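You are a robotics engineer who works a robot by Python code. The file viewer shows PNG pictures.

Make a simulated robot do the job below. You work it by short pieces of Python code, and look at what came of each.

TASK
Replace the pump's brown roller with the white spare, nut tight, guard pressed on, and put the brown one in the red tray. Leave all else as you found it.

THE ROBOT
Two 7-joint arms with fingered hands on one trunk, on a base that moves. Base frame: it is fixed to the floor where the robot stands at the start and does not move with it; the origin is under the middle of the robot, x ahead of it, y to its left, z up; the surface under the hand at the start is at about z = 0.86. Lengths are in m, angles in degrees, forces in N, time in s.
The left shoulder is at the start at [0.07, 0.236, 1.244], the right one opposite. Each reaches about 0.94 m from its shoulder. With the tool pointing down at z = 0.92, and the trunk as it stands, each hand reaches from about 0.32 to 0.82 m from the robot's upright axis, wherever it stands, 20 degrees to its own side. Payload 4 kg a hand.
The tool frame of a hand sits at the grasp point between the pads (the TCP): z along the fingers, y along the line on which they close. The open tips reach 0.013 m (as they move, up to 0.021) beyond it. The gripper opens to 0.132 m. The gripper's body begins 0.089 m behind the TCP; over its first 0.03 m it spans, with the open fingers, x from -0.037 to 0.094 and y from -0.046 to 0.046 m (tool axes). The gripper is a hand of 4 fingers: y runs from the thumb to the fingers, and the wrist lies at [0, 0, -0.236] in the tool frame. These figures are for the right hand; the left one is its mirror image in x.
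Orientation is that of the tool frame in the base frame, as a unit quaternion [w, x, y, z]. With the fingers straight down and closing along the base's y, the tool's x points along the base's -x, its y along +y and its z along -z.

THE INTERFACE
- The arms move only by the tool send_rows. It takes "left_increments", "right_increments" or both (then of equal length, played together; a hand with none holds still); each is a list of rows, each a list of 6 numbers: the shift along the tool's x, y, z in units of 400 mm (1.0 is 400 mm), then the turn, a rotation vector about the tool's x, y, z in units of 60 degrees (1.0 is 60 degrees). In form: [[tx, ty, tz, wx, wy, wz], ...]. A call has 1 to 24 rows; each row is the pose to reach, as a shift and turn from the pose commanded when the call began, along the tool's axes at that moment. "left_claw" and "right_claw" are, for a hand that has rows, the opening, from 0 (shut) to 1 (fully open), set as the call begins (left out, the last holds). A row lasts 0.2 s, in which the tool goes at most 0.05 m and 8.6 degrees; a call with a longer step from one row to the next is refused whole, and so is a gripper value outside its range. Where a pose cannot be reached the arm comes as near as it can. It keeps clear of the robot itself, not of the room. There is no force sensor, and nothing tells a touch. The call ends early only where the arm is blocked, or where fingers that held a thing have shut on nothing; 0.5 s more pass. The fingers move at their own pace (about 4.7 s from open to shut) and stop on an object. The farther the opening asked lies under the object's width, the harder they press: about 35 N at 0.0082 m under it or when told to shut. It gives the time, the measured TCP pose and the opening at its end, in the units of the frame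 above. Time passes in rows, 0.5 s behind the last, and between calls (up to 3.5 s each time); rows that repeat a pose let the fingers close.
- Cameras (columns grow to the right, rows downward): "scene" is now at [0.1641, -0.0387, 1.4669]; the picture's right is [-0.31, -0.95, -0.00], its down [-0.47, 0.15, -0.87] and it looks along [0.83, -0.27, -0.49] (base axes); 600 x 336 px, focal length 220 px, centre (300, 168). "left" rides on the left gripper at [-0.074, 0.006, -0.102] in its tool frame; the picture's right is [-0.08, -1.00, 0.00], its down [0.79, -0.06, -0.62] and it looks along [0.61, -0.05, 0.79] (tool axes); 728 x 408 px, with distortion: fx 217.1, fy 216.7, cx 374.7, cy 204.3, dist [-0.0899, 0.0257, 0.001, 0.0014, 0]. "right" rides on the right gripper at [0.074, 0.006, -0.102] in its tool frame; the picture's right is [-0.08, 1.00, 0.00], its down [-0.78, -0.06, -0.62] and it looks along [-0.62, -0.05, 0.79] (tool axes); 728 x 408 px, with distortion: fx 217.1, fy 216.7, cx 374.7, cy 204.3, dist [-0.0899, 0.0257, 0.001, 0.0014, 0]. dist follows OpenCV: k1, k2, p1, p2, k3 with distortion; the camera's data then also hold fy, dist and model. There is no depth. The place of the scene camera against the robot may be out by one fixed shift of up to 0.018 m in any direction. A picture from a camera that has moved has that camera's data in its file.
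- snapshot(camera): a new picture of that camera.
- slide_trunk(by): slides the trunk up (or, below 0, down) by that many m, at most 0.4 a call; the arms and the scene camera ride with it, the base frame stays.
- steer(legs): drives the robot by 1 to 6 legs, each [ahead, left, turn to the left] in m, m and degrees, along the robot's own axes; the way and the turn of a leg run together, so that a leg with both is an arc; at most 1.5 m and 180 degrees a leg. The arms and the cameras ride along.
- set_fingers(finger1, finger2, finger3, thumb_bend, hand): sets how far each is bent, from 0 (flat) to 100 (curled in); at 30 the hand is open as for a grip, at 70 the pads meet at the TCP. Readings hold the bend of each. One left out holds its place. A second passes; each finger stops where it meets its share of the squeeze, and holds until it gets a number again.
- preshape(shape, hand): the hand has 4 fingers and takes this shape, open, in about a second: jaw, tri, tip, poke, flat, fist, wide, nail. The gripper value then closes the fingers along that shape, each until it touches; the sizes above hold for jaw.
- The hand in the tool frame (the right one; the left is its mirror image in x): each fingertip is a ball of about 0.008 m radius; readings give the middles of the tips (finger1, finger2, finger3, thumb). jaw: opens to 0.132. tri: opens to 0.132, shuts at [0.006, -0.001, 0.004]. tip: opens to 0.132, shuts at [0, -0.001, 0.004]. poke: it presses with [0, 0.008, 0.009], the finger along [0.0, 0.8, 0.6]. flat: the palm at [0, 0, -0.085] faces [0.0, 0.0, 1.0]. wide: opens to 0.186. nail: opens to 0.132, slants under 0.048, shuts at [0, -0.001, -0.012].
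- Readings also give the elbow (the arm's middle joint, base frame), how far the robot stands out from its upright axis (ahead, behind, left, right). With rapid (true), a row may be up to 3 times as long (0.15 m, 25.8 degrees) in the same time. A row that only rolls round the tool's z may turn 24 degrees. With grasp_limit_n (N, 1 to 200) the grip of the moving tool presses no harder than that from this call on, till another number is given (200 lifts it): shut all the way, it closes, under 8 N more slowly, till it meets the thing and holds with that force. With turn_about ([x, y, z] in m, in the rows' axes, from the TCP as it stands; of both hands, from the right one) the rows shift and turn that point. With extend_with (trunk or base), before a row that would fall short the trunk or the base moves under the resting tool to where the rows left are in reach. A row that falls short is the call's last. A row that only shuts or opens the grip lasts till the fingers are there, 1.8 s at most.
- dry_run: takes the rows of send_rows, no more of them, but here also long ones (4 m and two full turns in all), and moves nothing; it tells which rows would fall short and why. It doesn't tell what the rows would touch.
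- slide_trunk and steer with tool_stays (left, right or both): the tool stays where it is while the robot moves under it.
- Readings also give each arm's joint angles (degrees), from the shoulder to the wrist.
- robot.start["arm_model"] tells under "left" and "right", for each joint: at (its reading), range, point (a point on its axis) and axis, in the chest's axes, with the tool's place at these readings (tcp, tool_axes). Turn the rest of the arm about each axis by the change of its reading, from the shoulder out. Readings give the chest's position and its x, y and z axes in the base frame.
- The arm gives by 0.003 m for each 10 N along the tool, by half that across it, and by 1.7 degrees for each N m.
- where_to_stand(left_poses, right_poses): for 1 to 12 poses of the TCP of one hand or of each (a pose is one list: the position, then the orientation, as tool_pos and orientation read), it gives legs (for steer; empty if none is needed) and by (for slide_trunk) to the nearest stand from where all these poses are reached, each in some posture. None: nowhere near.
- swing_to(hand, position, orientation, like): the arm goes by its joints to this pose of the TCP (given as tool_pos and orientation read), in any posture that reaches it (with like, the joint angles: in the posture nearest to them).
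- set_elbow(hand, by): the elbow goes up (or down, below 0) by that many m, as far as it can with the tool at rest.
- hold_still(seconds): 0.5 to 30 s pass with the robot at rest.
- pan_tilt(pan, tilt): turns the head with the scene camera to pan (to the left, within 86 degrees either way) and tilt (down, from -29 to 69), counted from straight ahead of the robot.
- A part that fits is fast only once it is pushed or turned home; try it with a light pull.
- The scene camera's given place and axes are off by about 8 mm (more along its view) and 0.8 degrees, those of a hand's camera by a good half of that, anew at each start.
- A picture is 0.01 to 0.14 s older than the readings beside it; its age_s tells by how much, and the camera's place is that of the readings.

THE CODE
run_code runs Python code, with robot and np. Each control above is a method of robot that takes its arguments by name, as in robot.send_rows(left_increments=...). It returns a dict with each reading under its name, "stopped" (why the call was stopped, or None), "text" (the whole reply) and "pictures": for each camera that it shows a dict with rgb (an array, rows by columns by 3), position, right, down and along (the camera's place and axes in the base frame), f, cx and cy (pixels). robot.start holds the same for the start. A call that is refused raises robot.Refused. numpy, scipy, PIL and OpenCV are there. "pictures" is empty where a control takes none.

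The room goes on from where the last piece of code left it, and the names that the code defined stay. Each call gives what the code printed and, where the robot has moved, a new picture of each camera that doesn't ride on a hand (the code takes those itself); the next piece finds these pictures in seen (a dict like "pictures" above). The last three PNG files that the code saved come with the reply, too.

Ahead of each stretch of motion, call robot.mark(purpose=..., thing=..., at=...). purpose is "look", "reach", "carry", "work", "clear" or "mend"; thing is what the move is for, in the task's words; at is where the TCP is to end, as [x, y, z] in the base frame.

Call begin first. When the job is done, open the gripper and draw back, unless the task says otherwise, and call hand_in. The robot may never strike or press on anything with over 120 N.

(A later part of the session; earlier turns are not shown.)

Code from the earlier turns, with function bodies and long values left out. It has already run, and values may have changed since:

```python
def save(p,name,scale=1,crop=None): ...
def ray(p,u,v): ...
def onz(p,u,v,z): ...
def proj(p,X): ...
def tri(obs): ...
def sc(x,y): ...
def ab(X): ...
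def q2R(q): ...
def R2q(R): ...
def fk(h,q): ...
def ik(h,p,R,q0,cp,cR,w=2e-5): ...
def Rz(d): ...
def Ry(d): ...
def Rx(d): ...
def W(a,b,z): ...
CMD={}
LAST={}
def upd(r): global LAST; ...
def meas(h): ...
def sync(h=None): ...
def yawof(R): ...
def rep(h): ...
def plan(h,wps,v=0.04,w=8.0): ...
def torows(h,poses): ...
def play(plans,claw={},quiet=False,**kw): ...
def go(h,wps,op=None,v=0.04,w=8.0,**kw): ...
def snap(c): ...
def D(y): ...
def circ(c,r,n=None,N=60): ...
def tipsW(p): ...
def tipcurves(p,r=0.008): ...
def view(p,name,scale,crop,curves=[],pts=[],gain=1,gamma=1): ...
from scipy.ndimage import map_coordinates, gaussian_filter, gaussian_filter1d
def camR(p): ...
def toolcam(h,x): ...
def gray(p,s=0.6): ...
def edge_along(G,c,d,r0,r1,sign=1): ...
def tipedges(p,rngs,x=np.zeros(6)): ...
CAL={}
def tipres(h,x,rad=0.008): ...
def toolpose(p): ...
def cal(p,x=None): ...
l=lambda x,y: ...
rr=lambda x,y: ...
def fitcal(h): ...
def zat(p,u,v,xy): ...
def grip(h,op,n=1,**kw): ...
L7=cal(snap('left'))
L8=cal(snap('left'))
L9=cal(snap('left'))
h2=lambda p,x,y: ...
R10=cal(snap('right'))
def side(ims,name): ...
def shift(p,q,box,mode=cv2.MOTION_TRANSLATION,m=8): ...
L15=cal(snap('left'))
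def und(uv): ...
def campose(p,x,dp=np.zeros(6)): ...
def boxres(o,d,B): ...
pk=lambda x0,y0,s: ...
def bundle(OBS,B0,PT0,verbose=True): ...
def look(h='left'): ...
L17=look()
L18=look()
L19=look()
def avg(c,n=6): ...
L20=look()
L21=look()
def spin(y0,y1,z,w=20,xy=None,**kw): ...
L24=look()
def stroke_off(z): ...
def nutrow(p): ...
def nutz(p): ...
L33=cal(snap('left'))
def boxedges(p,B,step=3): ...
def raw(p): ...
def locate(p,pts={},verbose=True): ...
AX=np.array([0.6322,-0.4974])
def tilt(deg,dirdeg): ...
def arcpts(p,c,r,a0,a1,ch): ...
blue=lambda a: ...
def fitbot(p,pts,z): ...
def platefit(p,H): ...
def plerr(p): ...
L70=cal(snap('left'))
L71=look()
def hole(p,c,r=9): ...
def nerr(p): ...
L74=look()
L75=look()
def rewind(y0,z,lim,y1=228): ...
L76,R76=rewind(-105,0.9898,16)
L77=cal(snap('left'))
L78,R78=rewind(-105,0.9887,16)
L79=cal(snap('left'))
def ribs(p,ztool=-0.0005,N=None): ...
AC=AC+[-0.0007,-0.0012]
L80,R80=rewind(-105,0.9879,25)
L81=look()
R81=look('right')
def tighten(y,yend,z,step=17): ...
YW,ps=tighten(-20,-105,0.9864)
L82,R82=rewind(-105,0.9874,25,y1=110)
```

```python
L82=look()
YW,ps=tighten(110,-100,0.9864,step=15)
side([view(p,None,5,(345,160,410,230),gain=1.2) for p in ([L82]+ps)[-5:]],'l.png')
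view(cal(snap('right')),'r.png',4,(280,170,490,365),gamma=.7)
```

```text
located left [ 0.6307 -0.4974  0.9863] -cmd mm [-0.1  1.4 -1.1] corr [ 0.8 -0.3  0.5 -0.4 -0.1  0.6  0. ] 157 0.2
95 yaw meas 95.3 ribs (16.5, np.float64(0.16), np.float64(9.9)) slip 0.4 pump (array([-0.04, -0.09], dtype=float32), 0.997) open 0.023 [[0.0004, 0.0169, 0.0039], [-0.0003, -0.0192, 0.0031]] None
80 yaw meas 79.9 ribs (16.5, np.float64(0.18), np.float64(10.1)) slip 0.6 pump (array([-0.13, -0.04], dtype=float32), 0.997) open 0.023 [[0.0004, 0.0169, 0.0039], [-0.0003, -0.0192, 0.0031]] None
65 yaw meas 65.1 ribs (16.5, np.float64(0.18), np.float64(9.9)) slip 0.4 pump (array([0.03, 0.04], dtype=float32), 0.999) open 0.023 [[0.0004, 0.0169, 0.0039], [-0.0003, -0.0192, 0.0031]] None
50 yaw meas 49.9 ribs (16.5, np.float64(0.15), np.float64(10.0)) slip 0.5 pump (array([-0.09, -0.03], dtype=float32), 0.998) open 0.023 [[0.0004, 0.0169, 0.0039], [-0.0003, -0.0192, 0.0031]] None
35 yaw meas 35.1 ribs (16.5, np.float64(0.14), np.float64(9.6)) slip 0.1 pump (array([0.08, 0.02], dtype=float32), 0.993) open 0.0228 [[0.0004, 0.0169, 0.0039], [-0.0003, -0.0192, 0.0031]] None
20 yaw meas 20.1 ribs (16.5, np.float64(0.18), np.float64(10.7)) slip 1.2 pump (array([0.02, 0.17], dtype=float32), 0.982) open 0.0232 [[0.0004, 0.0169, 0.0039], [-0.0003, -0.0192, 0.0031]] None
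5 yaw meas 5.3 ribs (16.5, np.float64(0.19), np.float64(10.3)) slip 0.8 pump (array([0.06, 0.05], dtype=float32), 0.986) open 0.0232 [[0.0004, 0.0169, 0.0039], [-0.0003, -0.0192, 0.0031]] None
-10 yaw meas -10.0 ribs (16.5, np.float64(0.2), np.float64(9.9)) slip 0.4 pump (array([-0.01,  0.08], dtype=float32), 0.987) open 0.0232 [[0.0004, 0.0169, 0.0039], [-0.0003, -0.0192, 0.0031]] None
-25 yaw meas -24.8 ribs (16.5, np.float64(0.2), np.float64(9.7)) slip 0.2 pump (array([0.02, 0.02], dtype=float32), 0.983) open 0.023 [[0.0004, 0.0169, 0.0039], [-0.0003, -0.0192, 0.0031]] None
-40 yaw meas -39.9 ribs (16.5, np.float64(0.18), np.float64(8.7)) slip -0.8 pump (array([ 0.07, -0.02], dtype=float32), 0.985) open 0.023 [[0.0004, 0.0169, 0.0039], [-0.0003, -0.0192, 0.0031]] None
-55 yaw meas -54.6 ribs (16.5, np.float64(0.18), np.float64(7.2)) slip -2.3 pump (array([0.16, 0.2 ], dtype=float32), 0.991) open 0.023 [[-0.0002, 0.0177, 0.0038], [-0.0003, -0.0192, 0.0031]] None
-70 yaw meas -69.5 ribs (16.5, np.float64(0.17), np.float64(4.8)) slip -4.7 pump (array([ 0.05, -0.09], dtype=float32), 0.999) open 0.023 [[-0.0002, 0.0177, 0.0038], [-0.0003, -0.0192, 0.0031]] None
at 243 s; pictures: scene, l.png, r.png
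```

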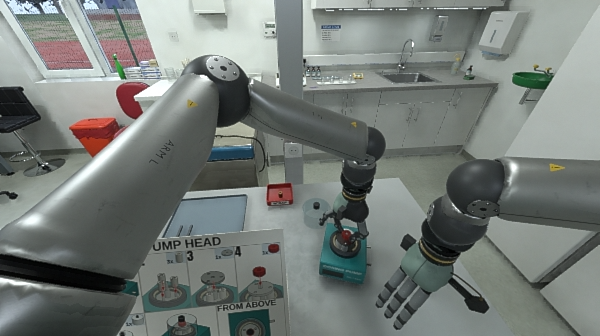

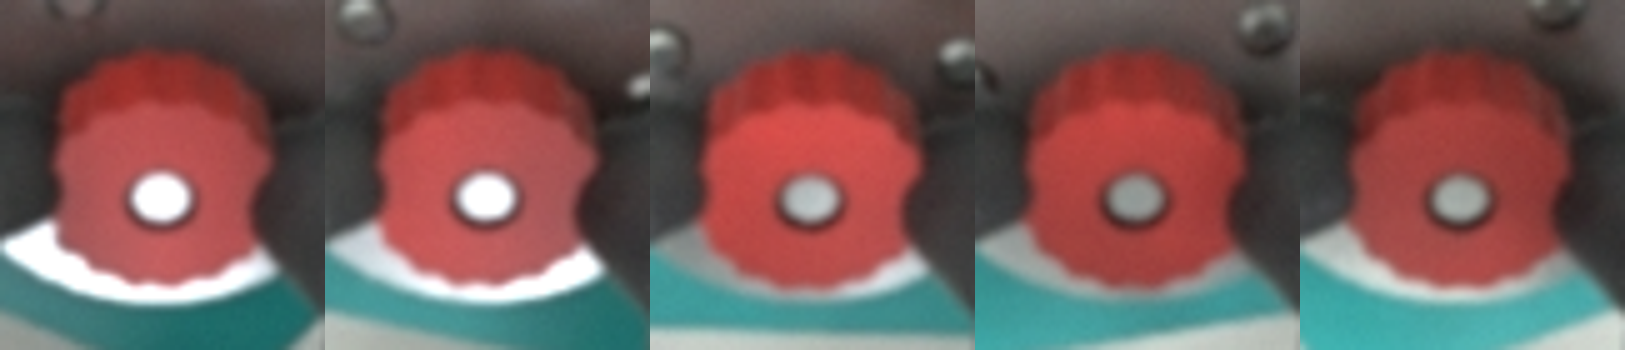

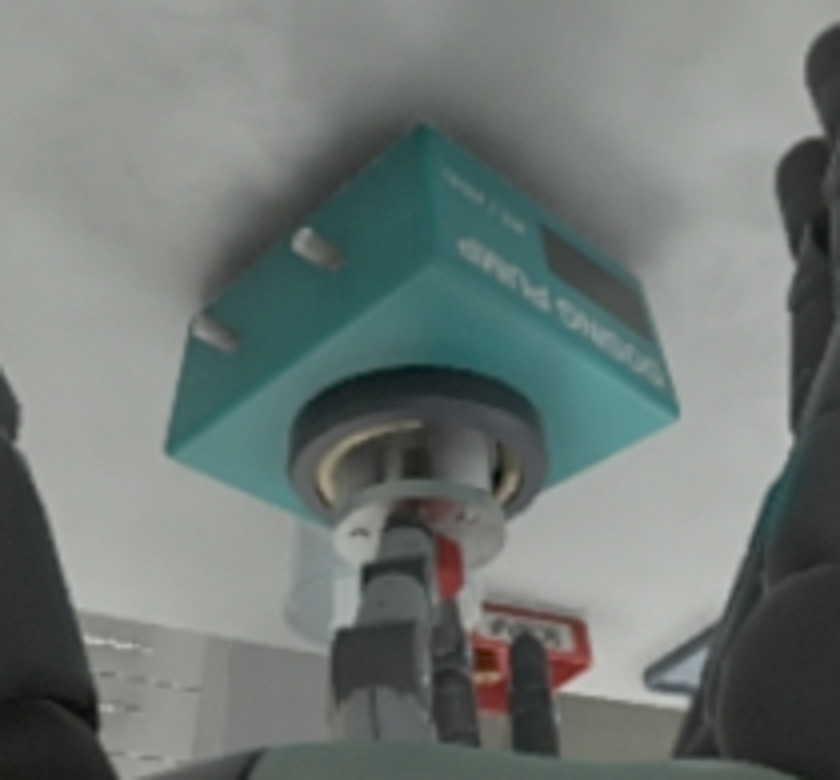

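```python
L83=locate(cal(avg('left')));print(ribs(L83,N=16.5))
side([view(p,None,16,(362,186,394,214),gain=1.2) for p in (L17,L18,L83)],'l.png')
def shaftoff(p):
    a=np.asarray(p['rgb']).astype(float)[184:216,360:396];yy,xx=np.mgrid[0:32,0:36]
    red=a[...,0]-a[...,1];r0=np.median(red);m=((xx-17)**2/11**2+(yy-15)**2/9**2)<1
    w=np.clip(1-red/r0,0,1)*m;w=np.clip((w-.3)/.4,0,1);hc=np.array([(w*xx).sum(),(w*yy).sum()])/w.sum()
    g=a[...,1];g0=np.median(g);w2=np.clip((g-g0)/(g[m].max()-g0),0,1)*m;w2=np.clip((w2-.3)/.4,0,1);sc_=np.array([(w2*xx).sum(),(w2*yy).sum()])/w2.sum()
    return (sc_-hc).round(2)
print([shaftoff(p) for p in (L17,L18,L19,L20,L24)])
print([shaftoff(p) for p in [L79,L80,L81,L82]+ps+[L83]])
```

```text
located left [ 0.6328 -0.4976  0.9857] -cmd mm [ 2.   1.2 -0.7] corr [-0.3 -0.2 -0.2  0.   0.1  0.   0. ] 157 0.09
(16.5, np.float64(0.18), np.float64(4.7))
[array([-0.03, -0.9 ]), array([-0.18, -0.83]), array([-0.03, -0.96]), array([-0.21, -1.13]), array([-0.13, -1.95])]
[array([-0.21, -2.56]), array([-0.14, -1.37]), array([-0.01, -1.  ]), array([-0.13, -1.06]), array([-0.37, -0.67]), array([-0.27, -1.12]), array([-0.16, -0.99]), array([ 0.02, -0.98]), array([-0.12, -0.79]), array([-0.06, -0.62]), array([ 0.  , -0.48]), array([ 0.04, -0.47]), array([-0.05, -0.42]), array([ 0.24, -0.59]), array([ 0.17, -0.68]), array([ 0.01, -0.54]), array([ 0.03, -0.57])]
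at 243 s; pictures: l.png
```

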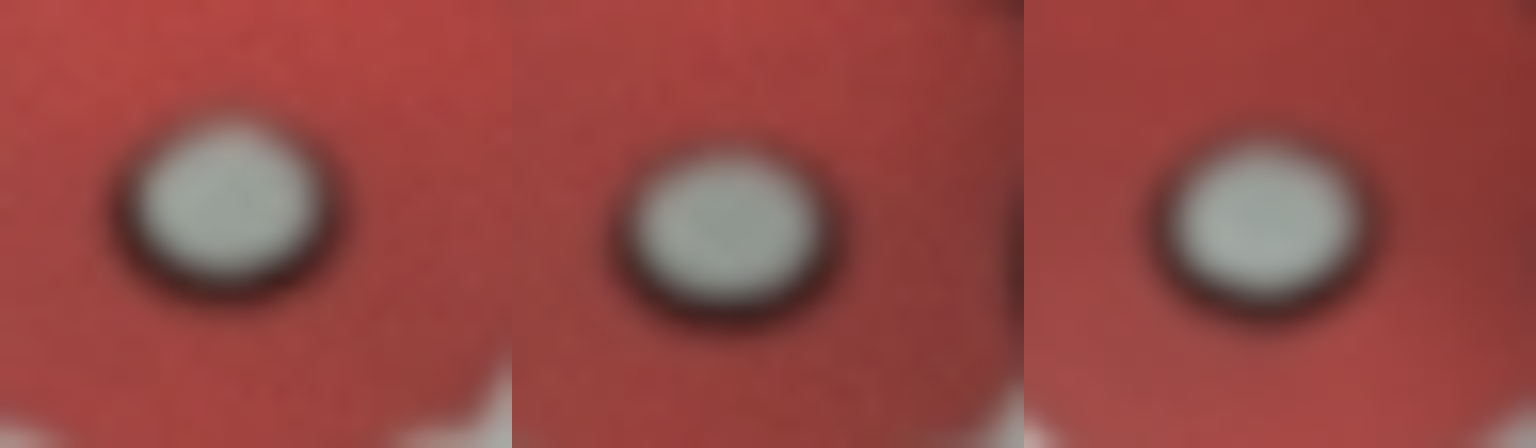

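```python
Rr0=cal(snap('right'));ph=4.7
for k in range(3):
    spin(YW,YW-9,0.9864,w=4.5,xy=AC,quiet=True);YW-=9
    Rr=cal(snap('right'));snap('left');p=look();ph1=ribs(p,N=16.5)[2];d=(ph1-ph+14)%22.5-14;ph=ph1;sh=shift(Rr0,Rr,(365,195,435,250))
    print(YW,'yaw meas %.1f'%yawof(meas('left')[1]),'cam yaw %.2f'%yawof(p['tR']),'lag step',d,'pump',sh,LAST['left_opening'],np.array(LAST['left_fingertips'])[[1,3]].tolist())
    if abs(d)>4 or np.linalg.norm(sh[0])>1: break
side([view(q,None,8,(345,160,410,230),gain=1.2) for q in (L83,p)],'l.png')
```

```text
located left [ 0.633  -0.4993  0.9859] -cmd mm [ 2.2 -0.5 -0.5] corr [ 0.2 -0.9 -0.8 -0.   0.   0.5  0. ] 134 0.13
-79 yaw meas -78.6 cam yaw -78.48 lag step -5.5 pump (array([0.25, 0.09], dtype=float32), 0.998) 0.0228 [[-0.0002, 0.0181, 0.0054], [-0.0003, -0.0192, 0.0031]]
at 244 s; pictures: scene, l.png
```

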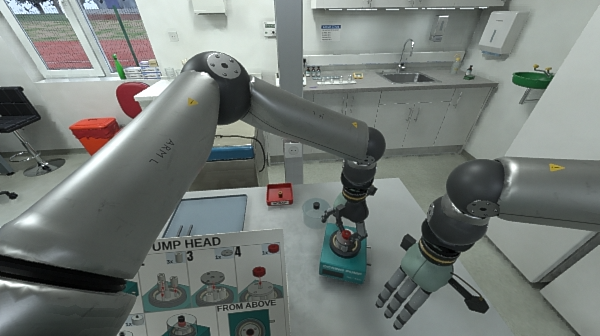

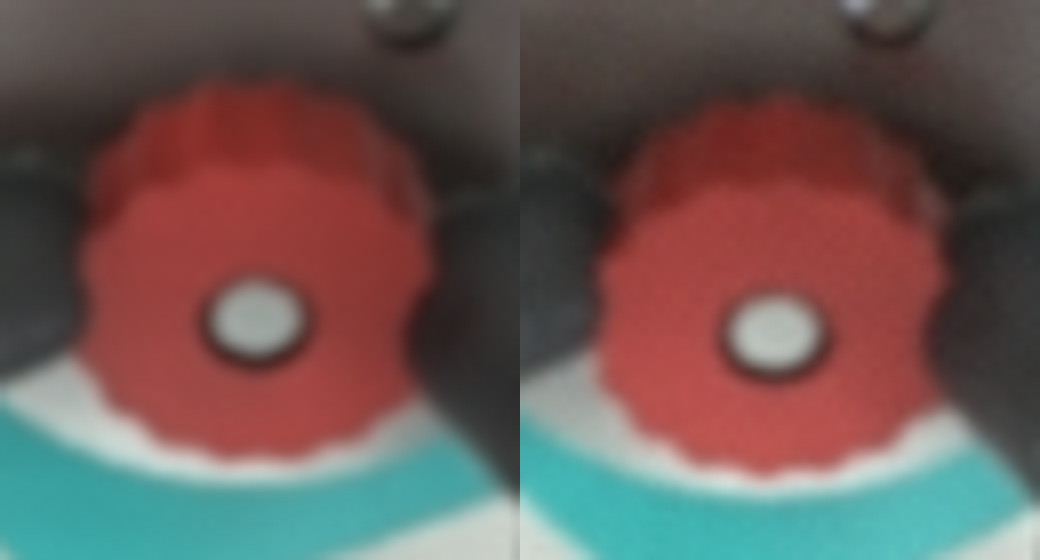

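```python
GK=onz(L15,250+513/4-.5,50+517/4-.5,0.937);print(GK)
robot.mark(purpose='clear',thing='nut',at=[*AX,1.03])
play({'left':[CMD['left']]*6},claw={'left':0.042/0.132})
t=np.array(LAST['left_fingertips'])
if t[1,1]-t[3,1]-0.016<0.032: play({'left':[CMD['left']]*4})
L84=look();R84=look('right');print(ribs(L84,N=16.5),shaftoff(L84))
robot.mark(purpose='reach',thing='guard',at=[GK[0],GK[1],0.934])
go('left',[([AC[0]+.002,AC[1]+.001,1.015],D(-72),0.015),([0.68,-0.496,1.03],D(-54)),([0.78,-0.492,1.015],D(-22)),([GK[0],GK[1]-0.0005,0.965],D(0),0.02)])
view(L84,'l.png',6,(260,70,500,260),gamma=.8)
```

```text
[ 0.8157 -0.4923  0.937 ]
left t 246.1 pos [ 0.6311 -0.4968  0.9856] err mm [ 0.3  2.  -0.8] rot err [0.06 0.25 0.03] yaw -79.0 open 0.0431 bend [1.0, 57.0, 1.0, 57.0] q [111.7, 12.3, -128.1, 87.0, -57.7, 22.8, -138.5] stopped None
located left [ 0.6323 -0.4975  0.9859] -cmd mm [ 1.5  1.3 -0.5] corr [ 1.  -0.2  0.5  0.   0.1 -0.1 -0. ] 136 0.15
located right [ 0.4281 -0.5301  1.0107] -cmd mm [-1.9 -0.1  0.7] corr [-0.4 -0.9 -1.3 -0.1  0.2 -0.1  0.1] 39 0.22
(16.5, np.float64(0.2), np.float64(-0.8)) [-0.01 -0.5 ]
left t 249.9 pos [ 0.8178 -0.4905  0.9631] err mm [ 2.1  2.3 -1.9] rot err [0.11 0.11 0.  ] yaw 0.0 open 0.043 bend [1.0, 57.0, 1.0, 57.0] q [97.9, 11.4, -128.5, 43.3, -68.4, 31.8, -98.1] stopped None
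at 250 s; pictures: scene, l.png
```

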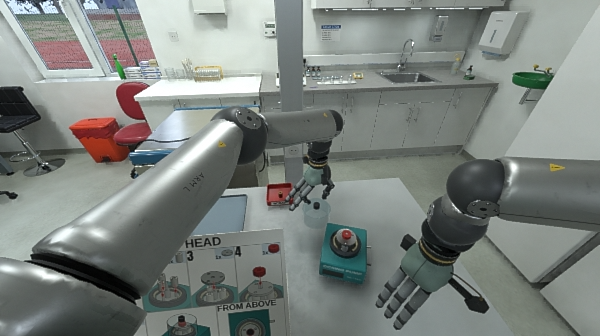

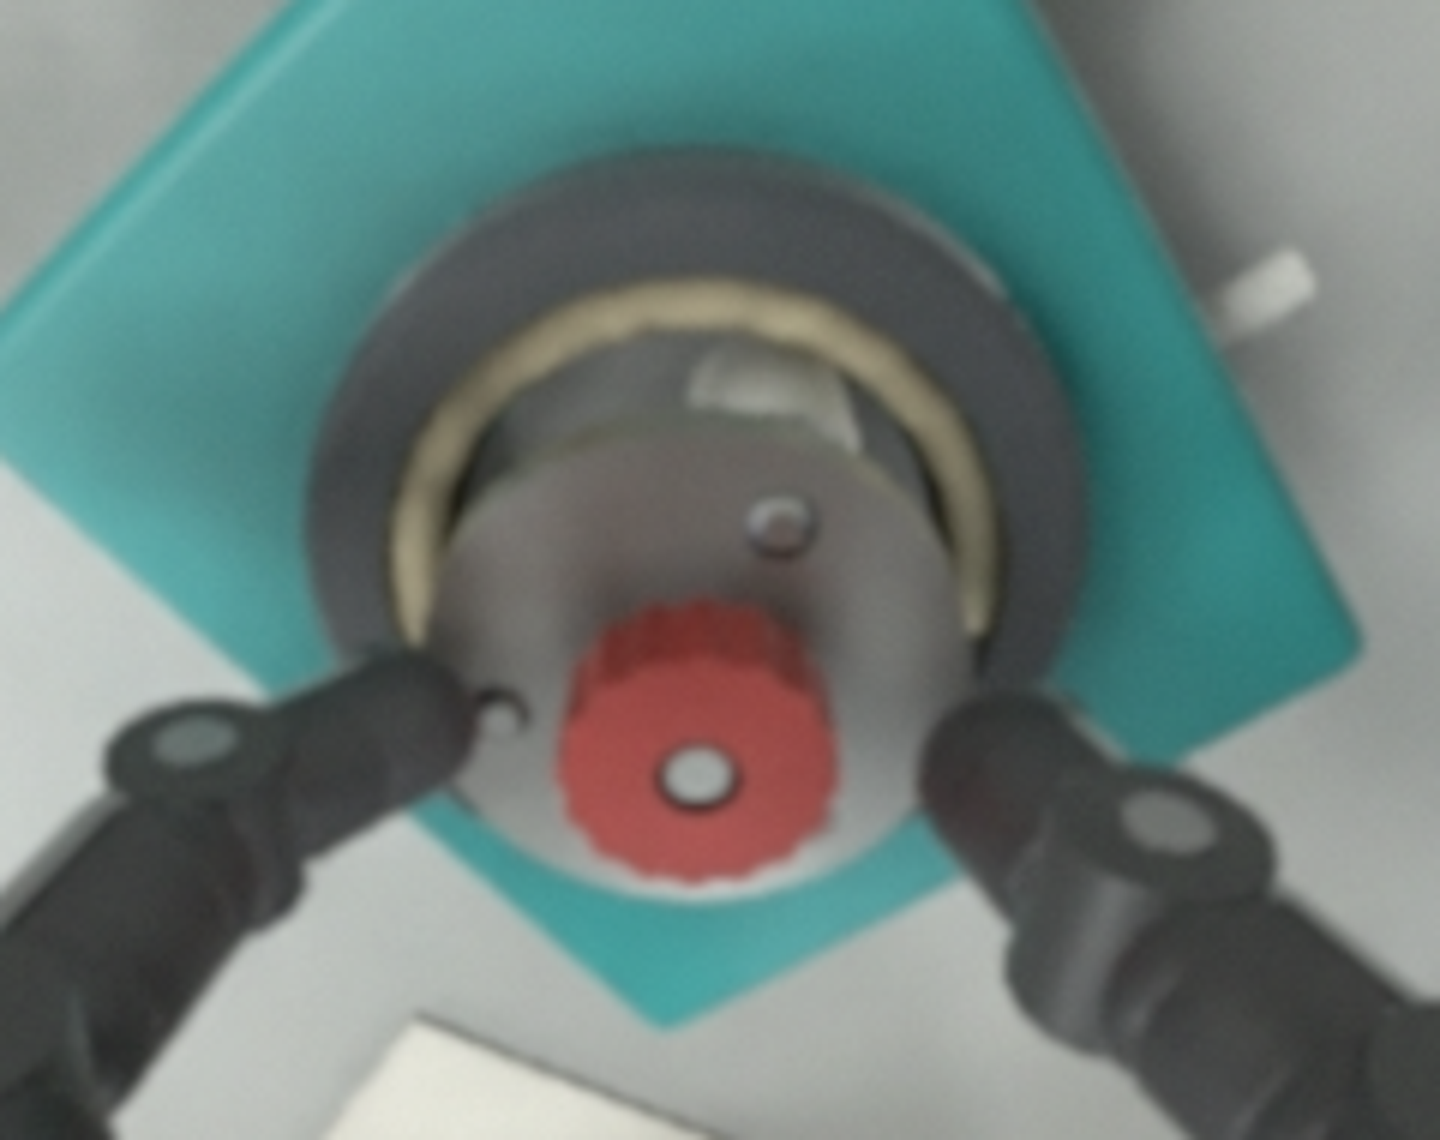

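```python
L85=look();print(L85['raw']['tp'])
view(L85,'l.png',8,(310,120,450,230),[circ(GK,.011),circ(GK-[0,0,.017],.011)],gain=1.1)
```

```text
located left [ 0.8177 -0.4914  0.964 ] -cmd mm [ 2.   1.4 -1. ] corr [ 1.  -0.4 -0.5 -0.  -0.1 -0.1 -0. ] 77 0.45
[ 0.8167 -0.491   0.9645]
at 250 s; pictures: l.png
```

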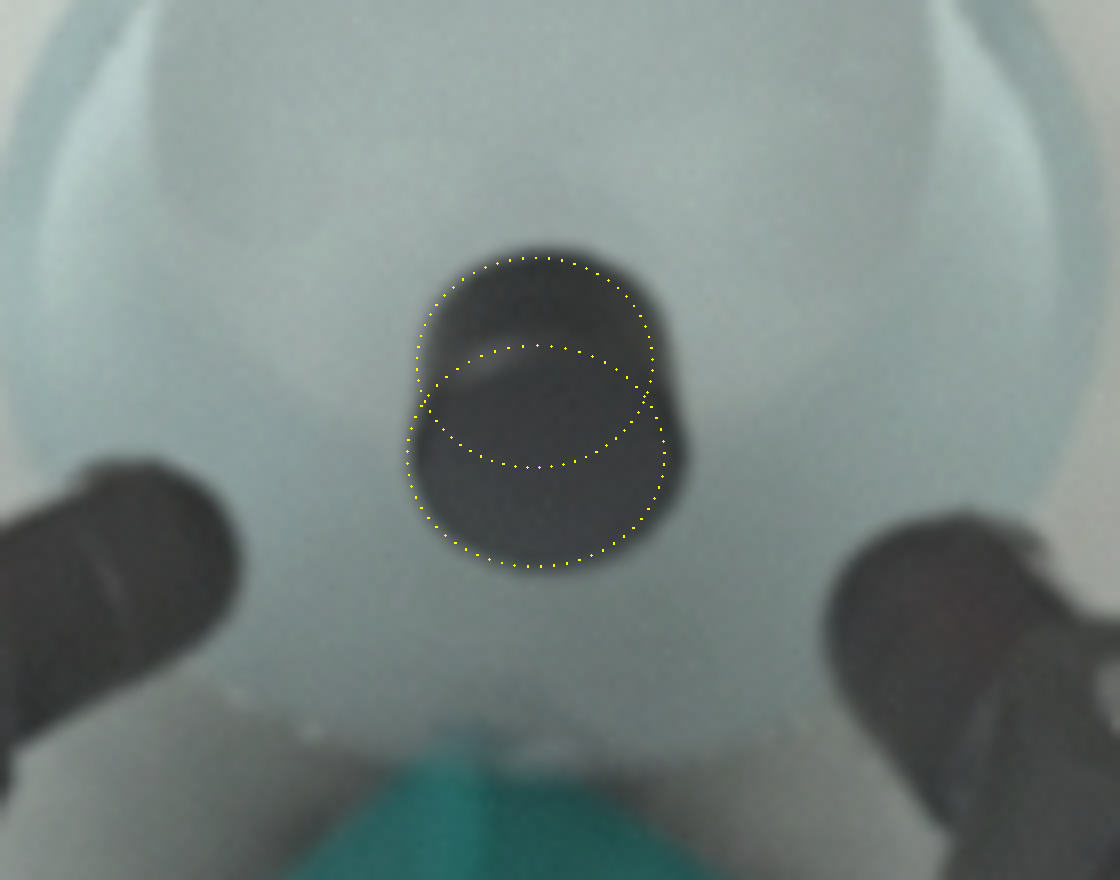

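```python
GK=onz(L85,310+550/8-.5,120+457/8-.5,0.9375);print(GK)
off=L85['tp']-CMD['left'][0]
tgt=np.array([GK[0],GK[1]+0.0009,0.9340])-off*[1,1,.5]
go('left',[(tgt+[0,0,.015],None,0.006),(tgt,None,0.004)],op=0.036)
L86=look()
side([view(q,None,5,(310,140,450,240),gain=1.1) for q in (L7,L86)],'l.png')
```

```text
[ 0.8165 -0.4935  0.9375]
left t 251.7 pos [ 0.815  -0.4932  0.9353] err mm [0.5 0.8 0.8] rot err [0.11 0.11 0.  ] yaw 0.0 open 0.0384 bend [4.0, 59.0, 4.0, 59.0] q [94.6, 10.1, -129.3, 40.6, -66.0, 31.6, -97.8] stopped None
located left [ 0.8158 -0.4928  0.9346] -cmd mm [1.3 1.2 0.1] corr [ 0.3  1.   0.3  0.2  0.1 -0.2 -0. ] 68 0.36
at 252 s; pictures: scene, l.png
```

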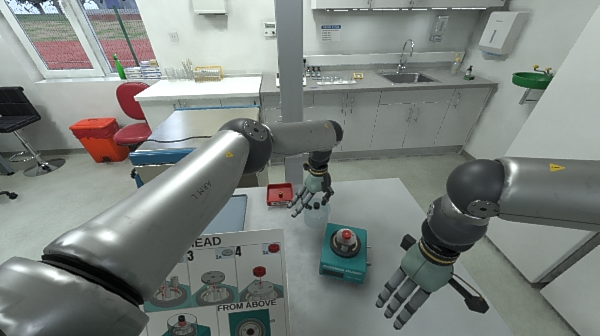

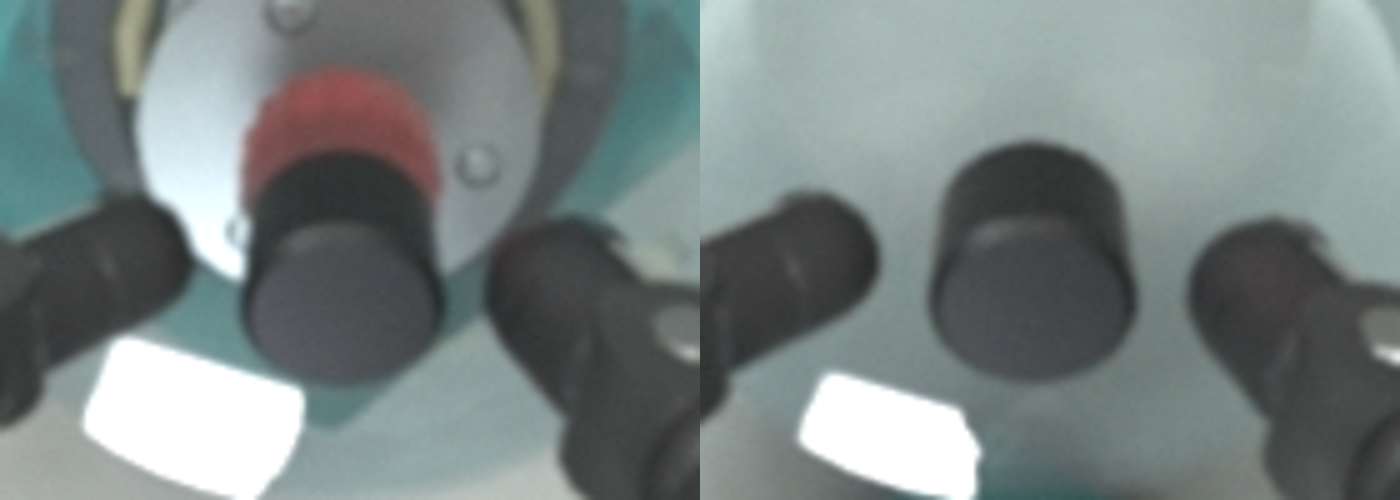

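```python
grip('left',0,grasp_limit_n=25)
L87=cal(snap('left'))
assert 0.016<LAST['left_opening']<0.026
robot.mark(purpose='carry',thing='guard',at=[*AX,1.009])
g0=AX+[-0.001,-0.0005]
go('left',[(tgt+[0,0,.008],None,0.004),(tgt+[0,0,.04],None,0.016),([tgt[0]-.003,tgt[1],1.06],None,0.03),([tgt[0]-.025,tgt[1],1.088],None),([0.66,-0.497,1.09],None,0.035),([*g0,1.08],None,0.016),([*g0,1.045],None,0.018),([*g0,1.028],None,0.006)])
```

```text
left t 252.6 pos [ 0.8163 -0.4934  0.9328] err mm [ 1.8  0.6 -1.7] rot err [0.   0.11 0.  ] yaw 0.0 open 0.0265 bend [13.0, 67.0, 13.0, 62.0] q [94.5, 10.3, -129.2, 40.8, -65.9, 31.3, -97.7] stopped None
Traceback (most recent call last):
  File "code94", line 4, in <module>
    assert 0.016<LAST['left_opening']<0.026
           ^^^^^^^^^^^^^^^^^^^^^^^^^^^^^^^^
AssertionError
at 253 s; pictures: scene
```

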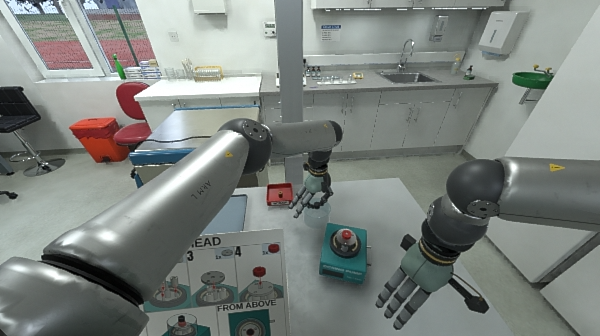

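```python
L88=locate(cal(avg('left')));R88=locate(cal(avg('right')))
L8l=locate(L8,verbose=False);L9l=locate(L9,verbose=False);print(L8l['tp'],L9l['tp'])
print('knob',shift(L9,L88,(362,196,396,222)),shift(L87,L88,(362,196,396,222)))
gc=lambda xy,dz:[circ([*xy,.9335+dz],.051,N=120),circ([*xy,.9945+dz],.051,N=120),circ([*xy,1.0125+dz],.0113)]
view(L8l,'l0.png',6,(270,65,490,255),gc(AX,0),gamma=.8)
view(L88,'l.png',6,(270,65,490,255),gc(AX,L88['tp'][2]-1.009),gamma=.8)
view(R88,'r.png',9,(325,245,445,365),gc(AX,L88['tp'][2]-1.009),gamma=.7)
```

```text
located left [ 0.8169 -0.4934  0.9337] -cmd mm [ 2.4  0.6 -0.8] corr [-1.1 -0.3  1.1 -0.   0.2 -0.1  0. ] 60 0.31
located right [ 0.4282 -0.5299  1.0106] -cmd mm [-1.8  0.1  0.6] corr [-0.3 -0.9 -1.3 -0.1  0.2 -0.1  0.1] 37 0.18
[ 0.633  -0.4964  1.0088] [ 0.6325 -0.496   1.0204]
knob (array([-8.78,  3.66], dtype=float32), 0.906) (array([0.02, 0.01], dtype=float32), 1.0)
at 253 s; pictures: l0.png, l.png, r.png
```

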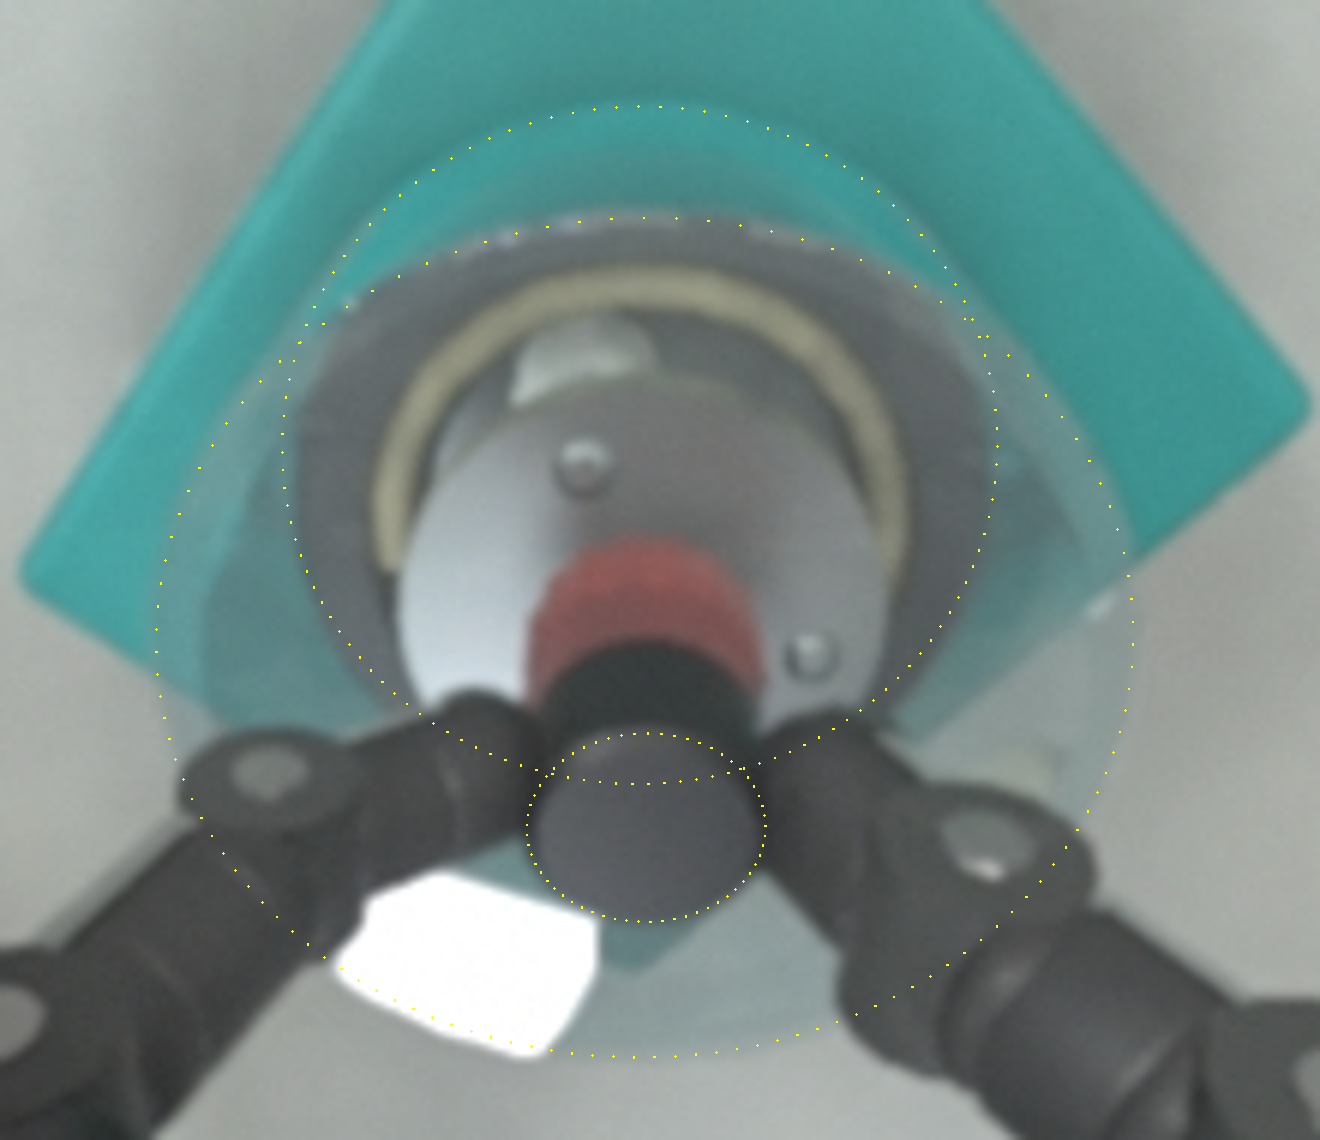

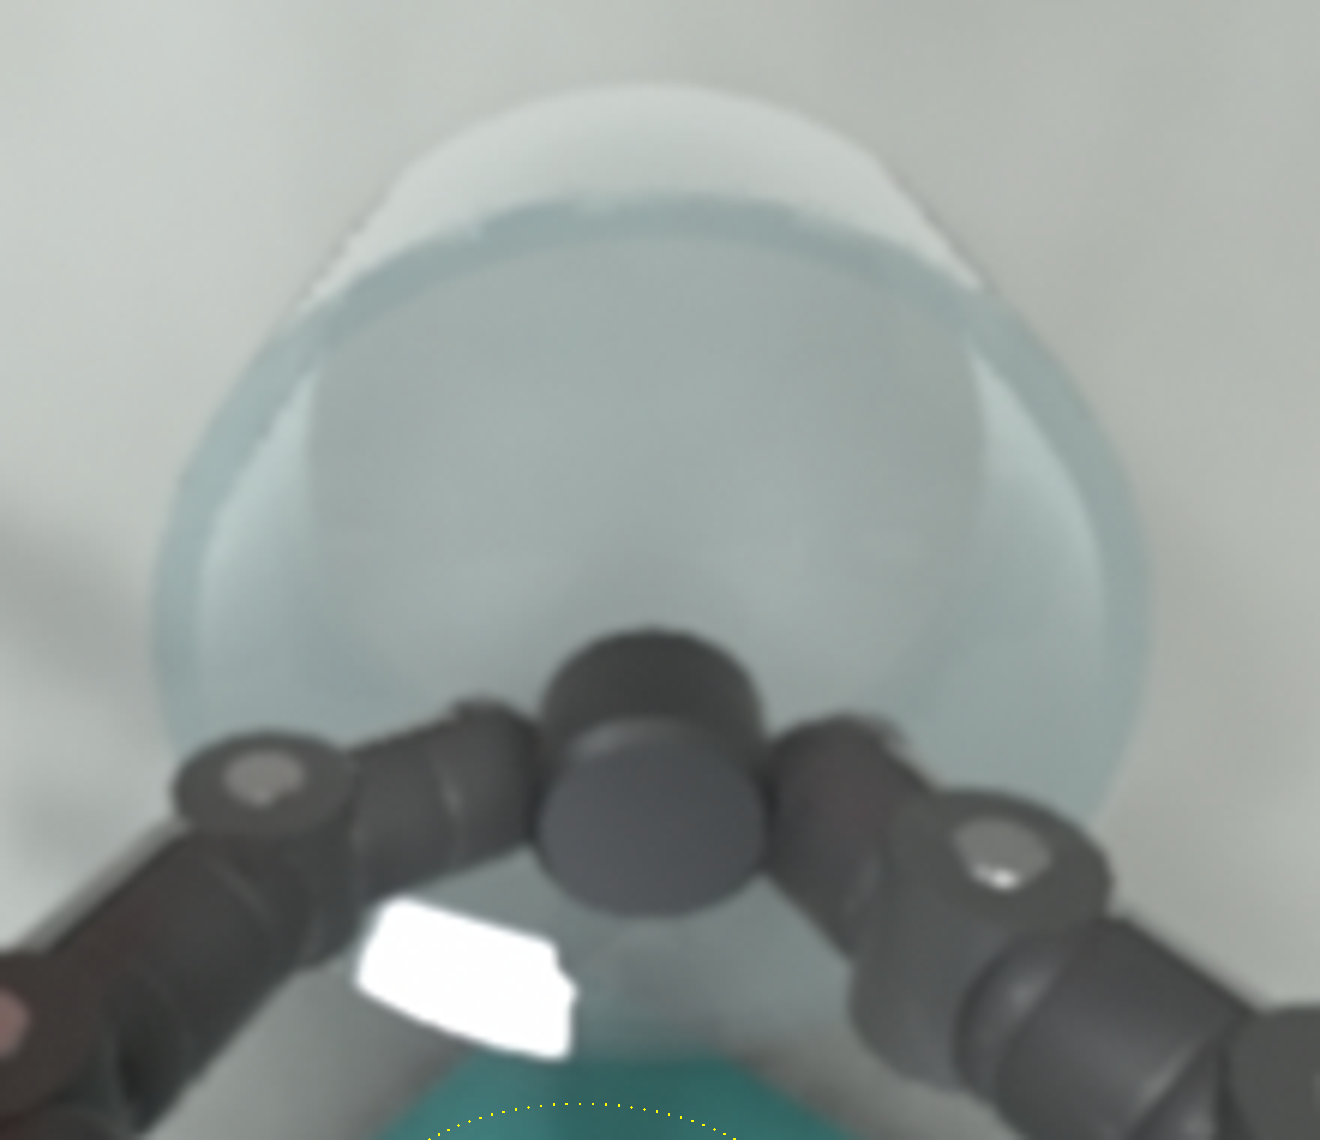

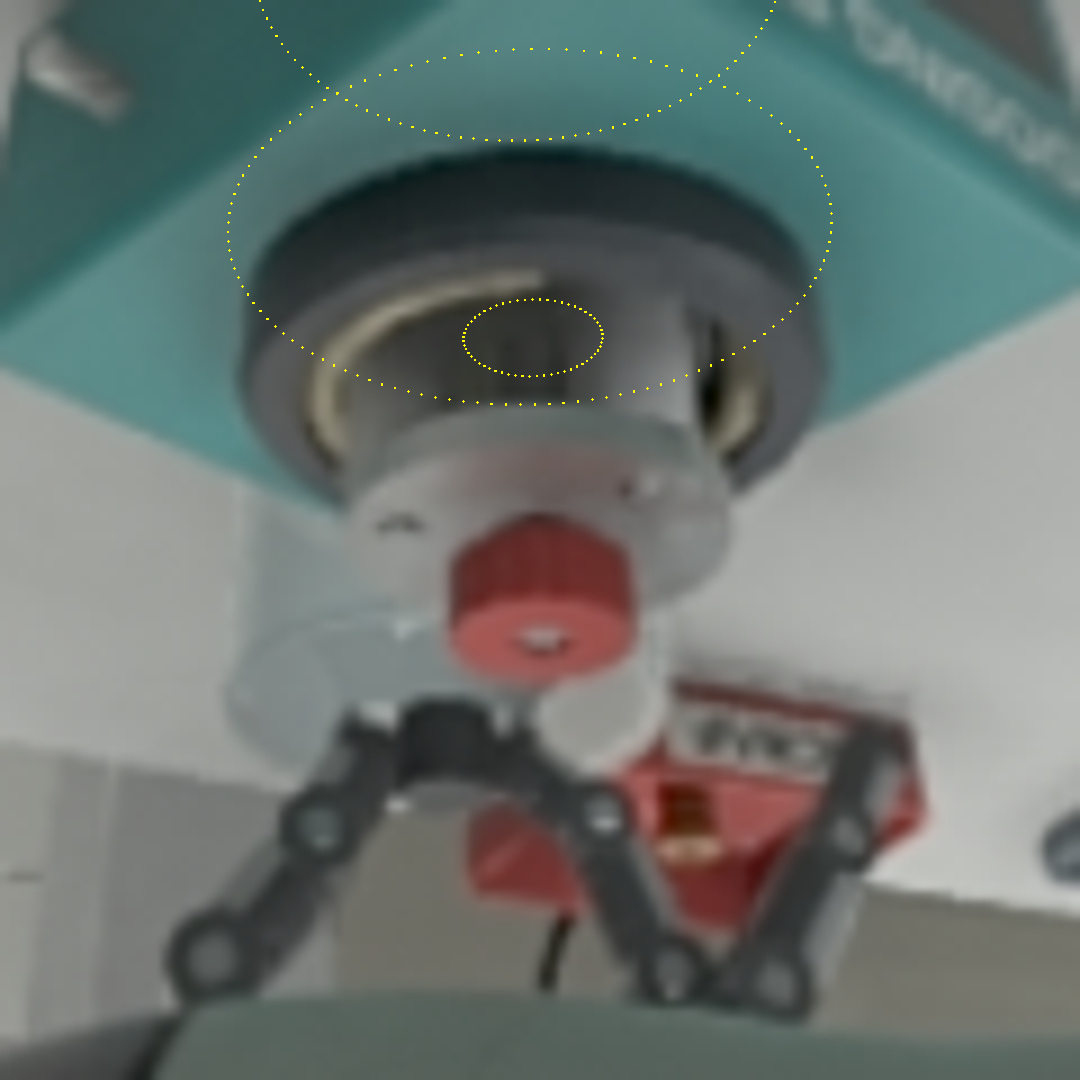

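```python
robot.mark(purpose='carry',thing='guard',at=[*AX,1.009])
go('left',[(tgt,None),(tgt,None),(tgt+[0,0,.005],None,0.0017)],op=0)
L89=look();print(L89['tips'][[1,3]],'in hand',shift(L88,L89,(330,75,430,120)))
side([view(q,None,5,(310,140,450,240),gain=1.1) for q in (L88,L89)],'l.png')
```

```text
left t 254.0 pos [ 0.8164 -0.4921  0.9383] err mm [ 1.9  1.9 -1.2] rot err [0.11 0.11 0.  ] yaw 0.0 open 0.0263 bend [27.0, 67.0, 22.0, 62.0] q [95.1, 10.4, -129.1, 41.2, -66.4, 31.5, -97.8] stopped None
located left [ 0.8165 -0.4929  0.9378] -cmd mm [ 2.   1.1 -1.8] corr [-0.1  1.  -0.5  0.1  0.  -0.1  0. ] 59 0.19
[[ 0.      0.0148  0.0033]
 [ 0.0001 -0.0187  0.0022]] in hand (array([ 0.41, -0.12], dtype=float32), 0.998)
at 254 s; pictures: scene, l.png
```

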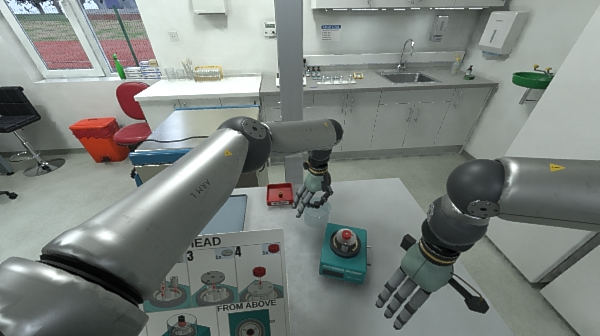

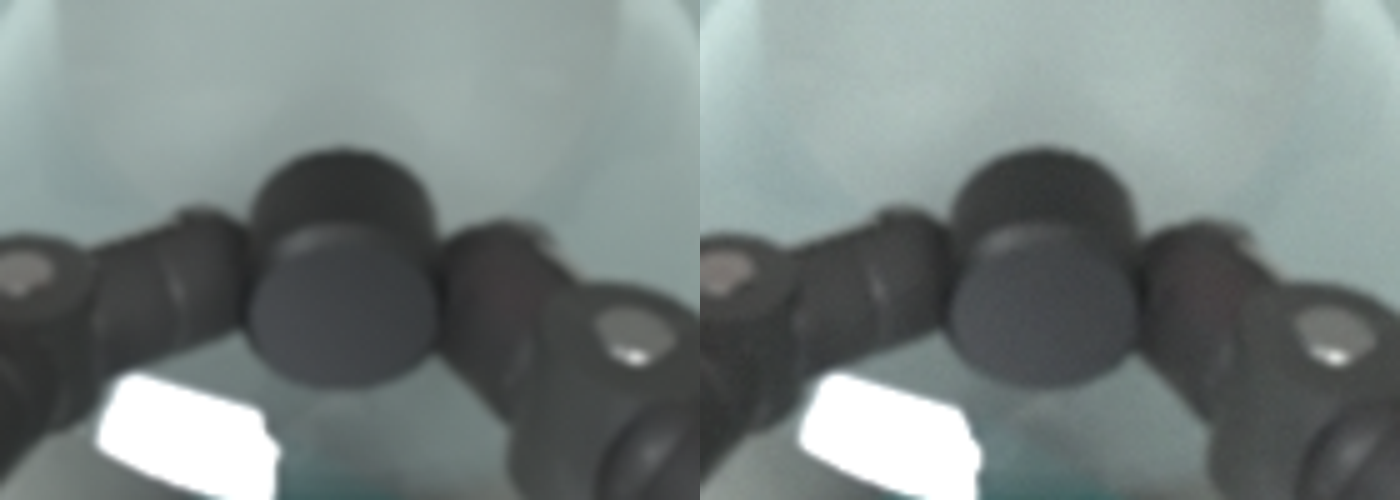

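```python
g0=AX+[-0.001,-0.0005]
go('left',[(tgt+[0,0,.04],None,0.016),([tgt[0]-.003,tgt[1],1.06],None,0.03),([tgt[0]-.025,tgt[1],1.088],None),([0.66,-0.497,1.09],None,0.035),([*g0,1.08],None,0.016),([*g0,1.045],None,0.018),([*g0,1.028],None,0.006)])
```

```text
left t 258.6 pos [ 0.6326 -0.4951  1.0293] err mm [1.4 2.8 1.3] rot err [0.11 0.11 0.  ] yaw 0.0 open 0.0244 bend [27.0, 67.0, 26.0, 63.0] q [111.8, 15.5, -119.4, 86.6, -67.8, 22.3, -63.5] stopped None
at 259 s; pictures: scene
```

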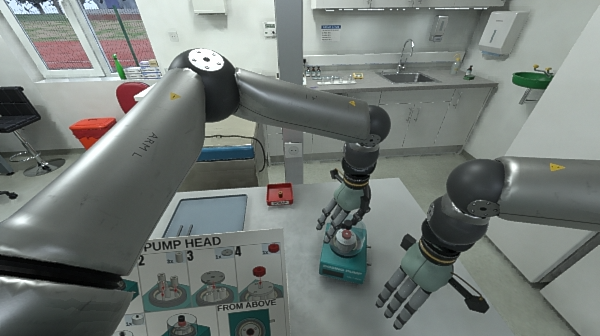

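```python
L90=locate(cal(avg('left')));R90=locate(cal(avg('right')))
view(L90,'l.png',6,(270,65,490,255),gc(AX,L90['tp'][2]-1.0085),gamma=.8)
view(R90,'r.png',9,(325,245,445,365),gc(AX,L90['tp'][2]-1.0085),gamma=.7)
```

```text
located left [ 0.6325 -0.496   1.028 ] -cmd mm [1.3 1.9 0. ] corr [-0.7 -0.7 -0.2 -0.1  0.1  0.3  0. ] 104 0.16
located right [ 0.428  -0.5301  1.0108] -cmd mm [-2.  -0.1  0.8] corr [-0.4 -0.9 -1.2 -0.1  0.1 -0.1  0. ] 35 0.27
at 259 s; pictures: l.png, r.png
```

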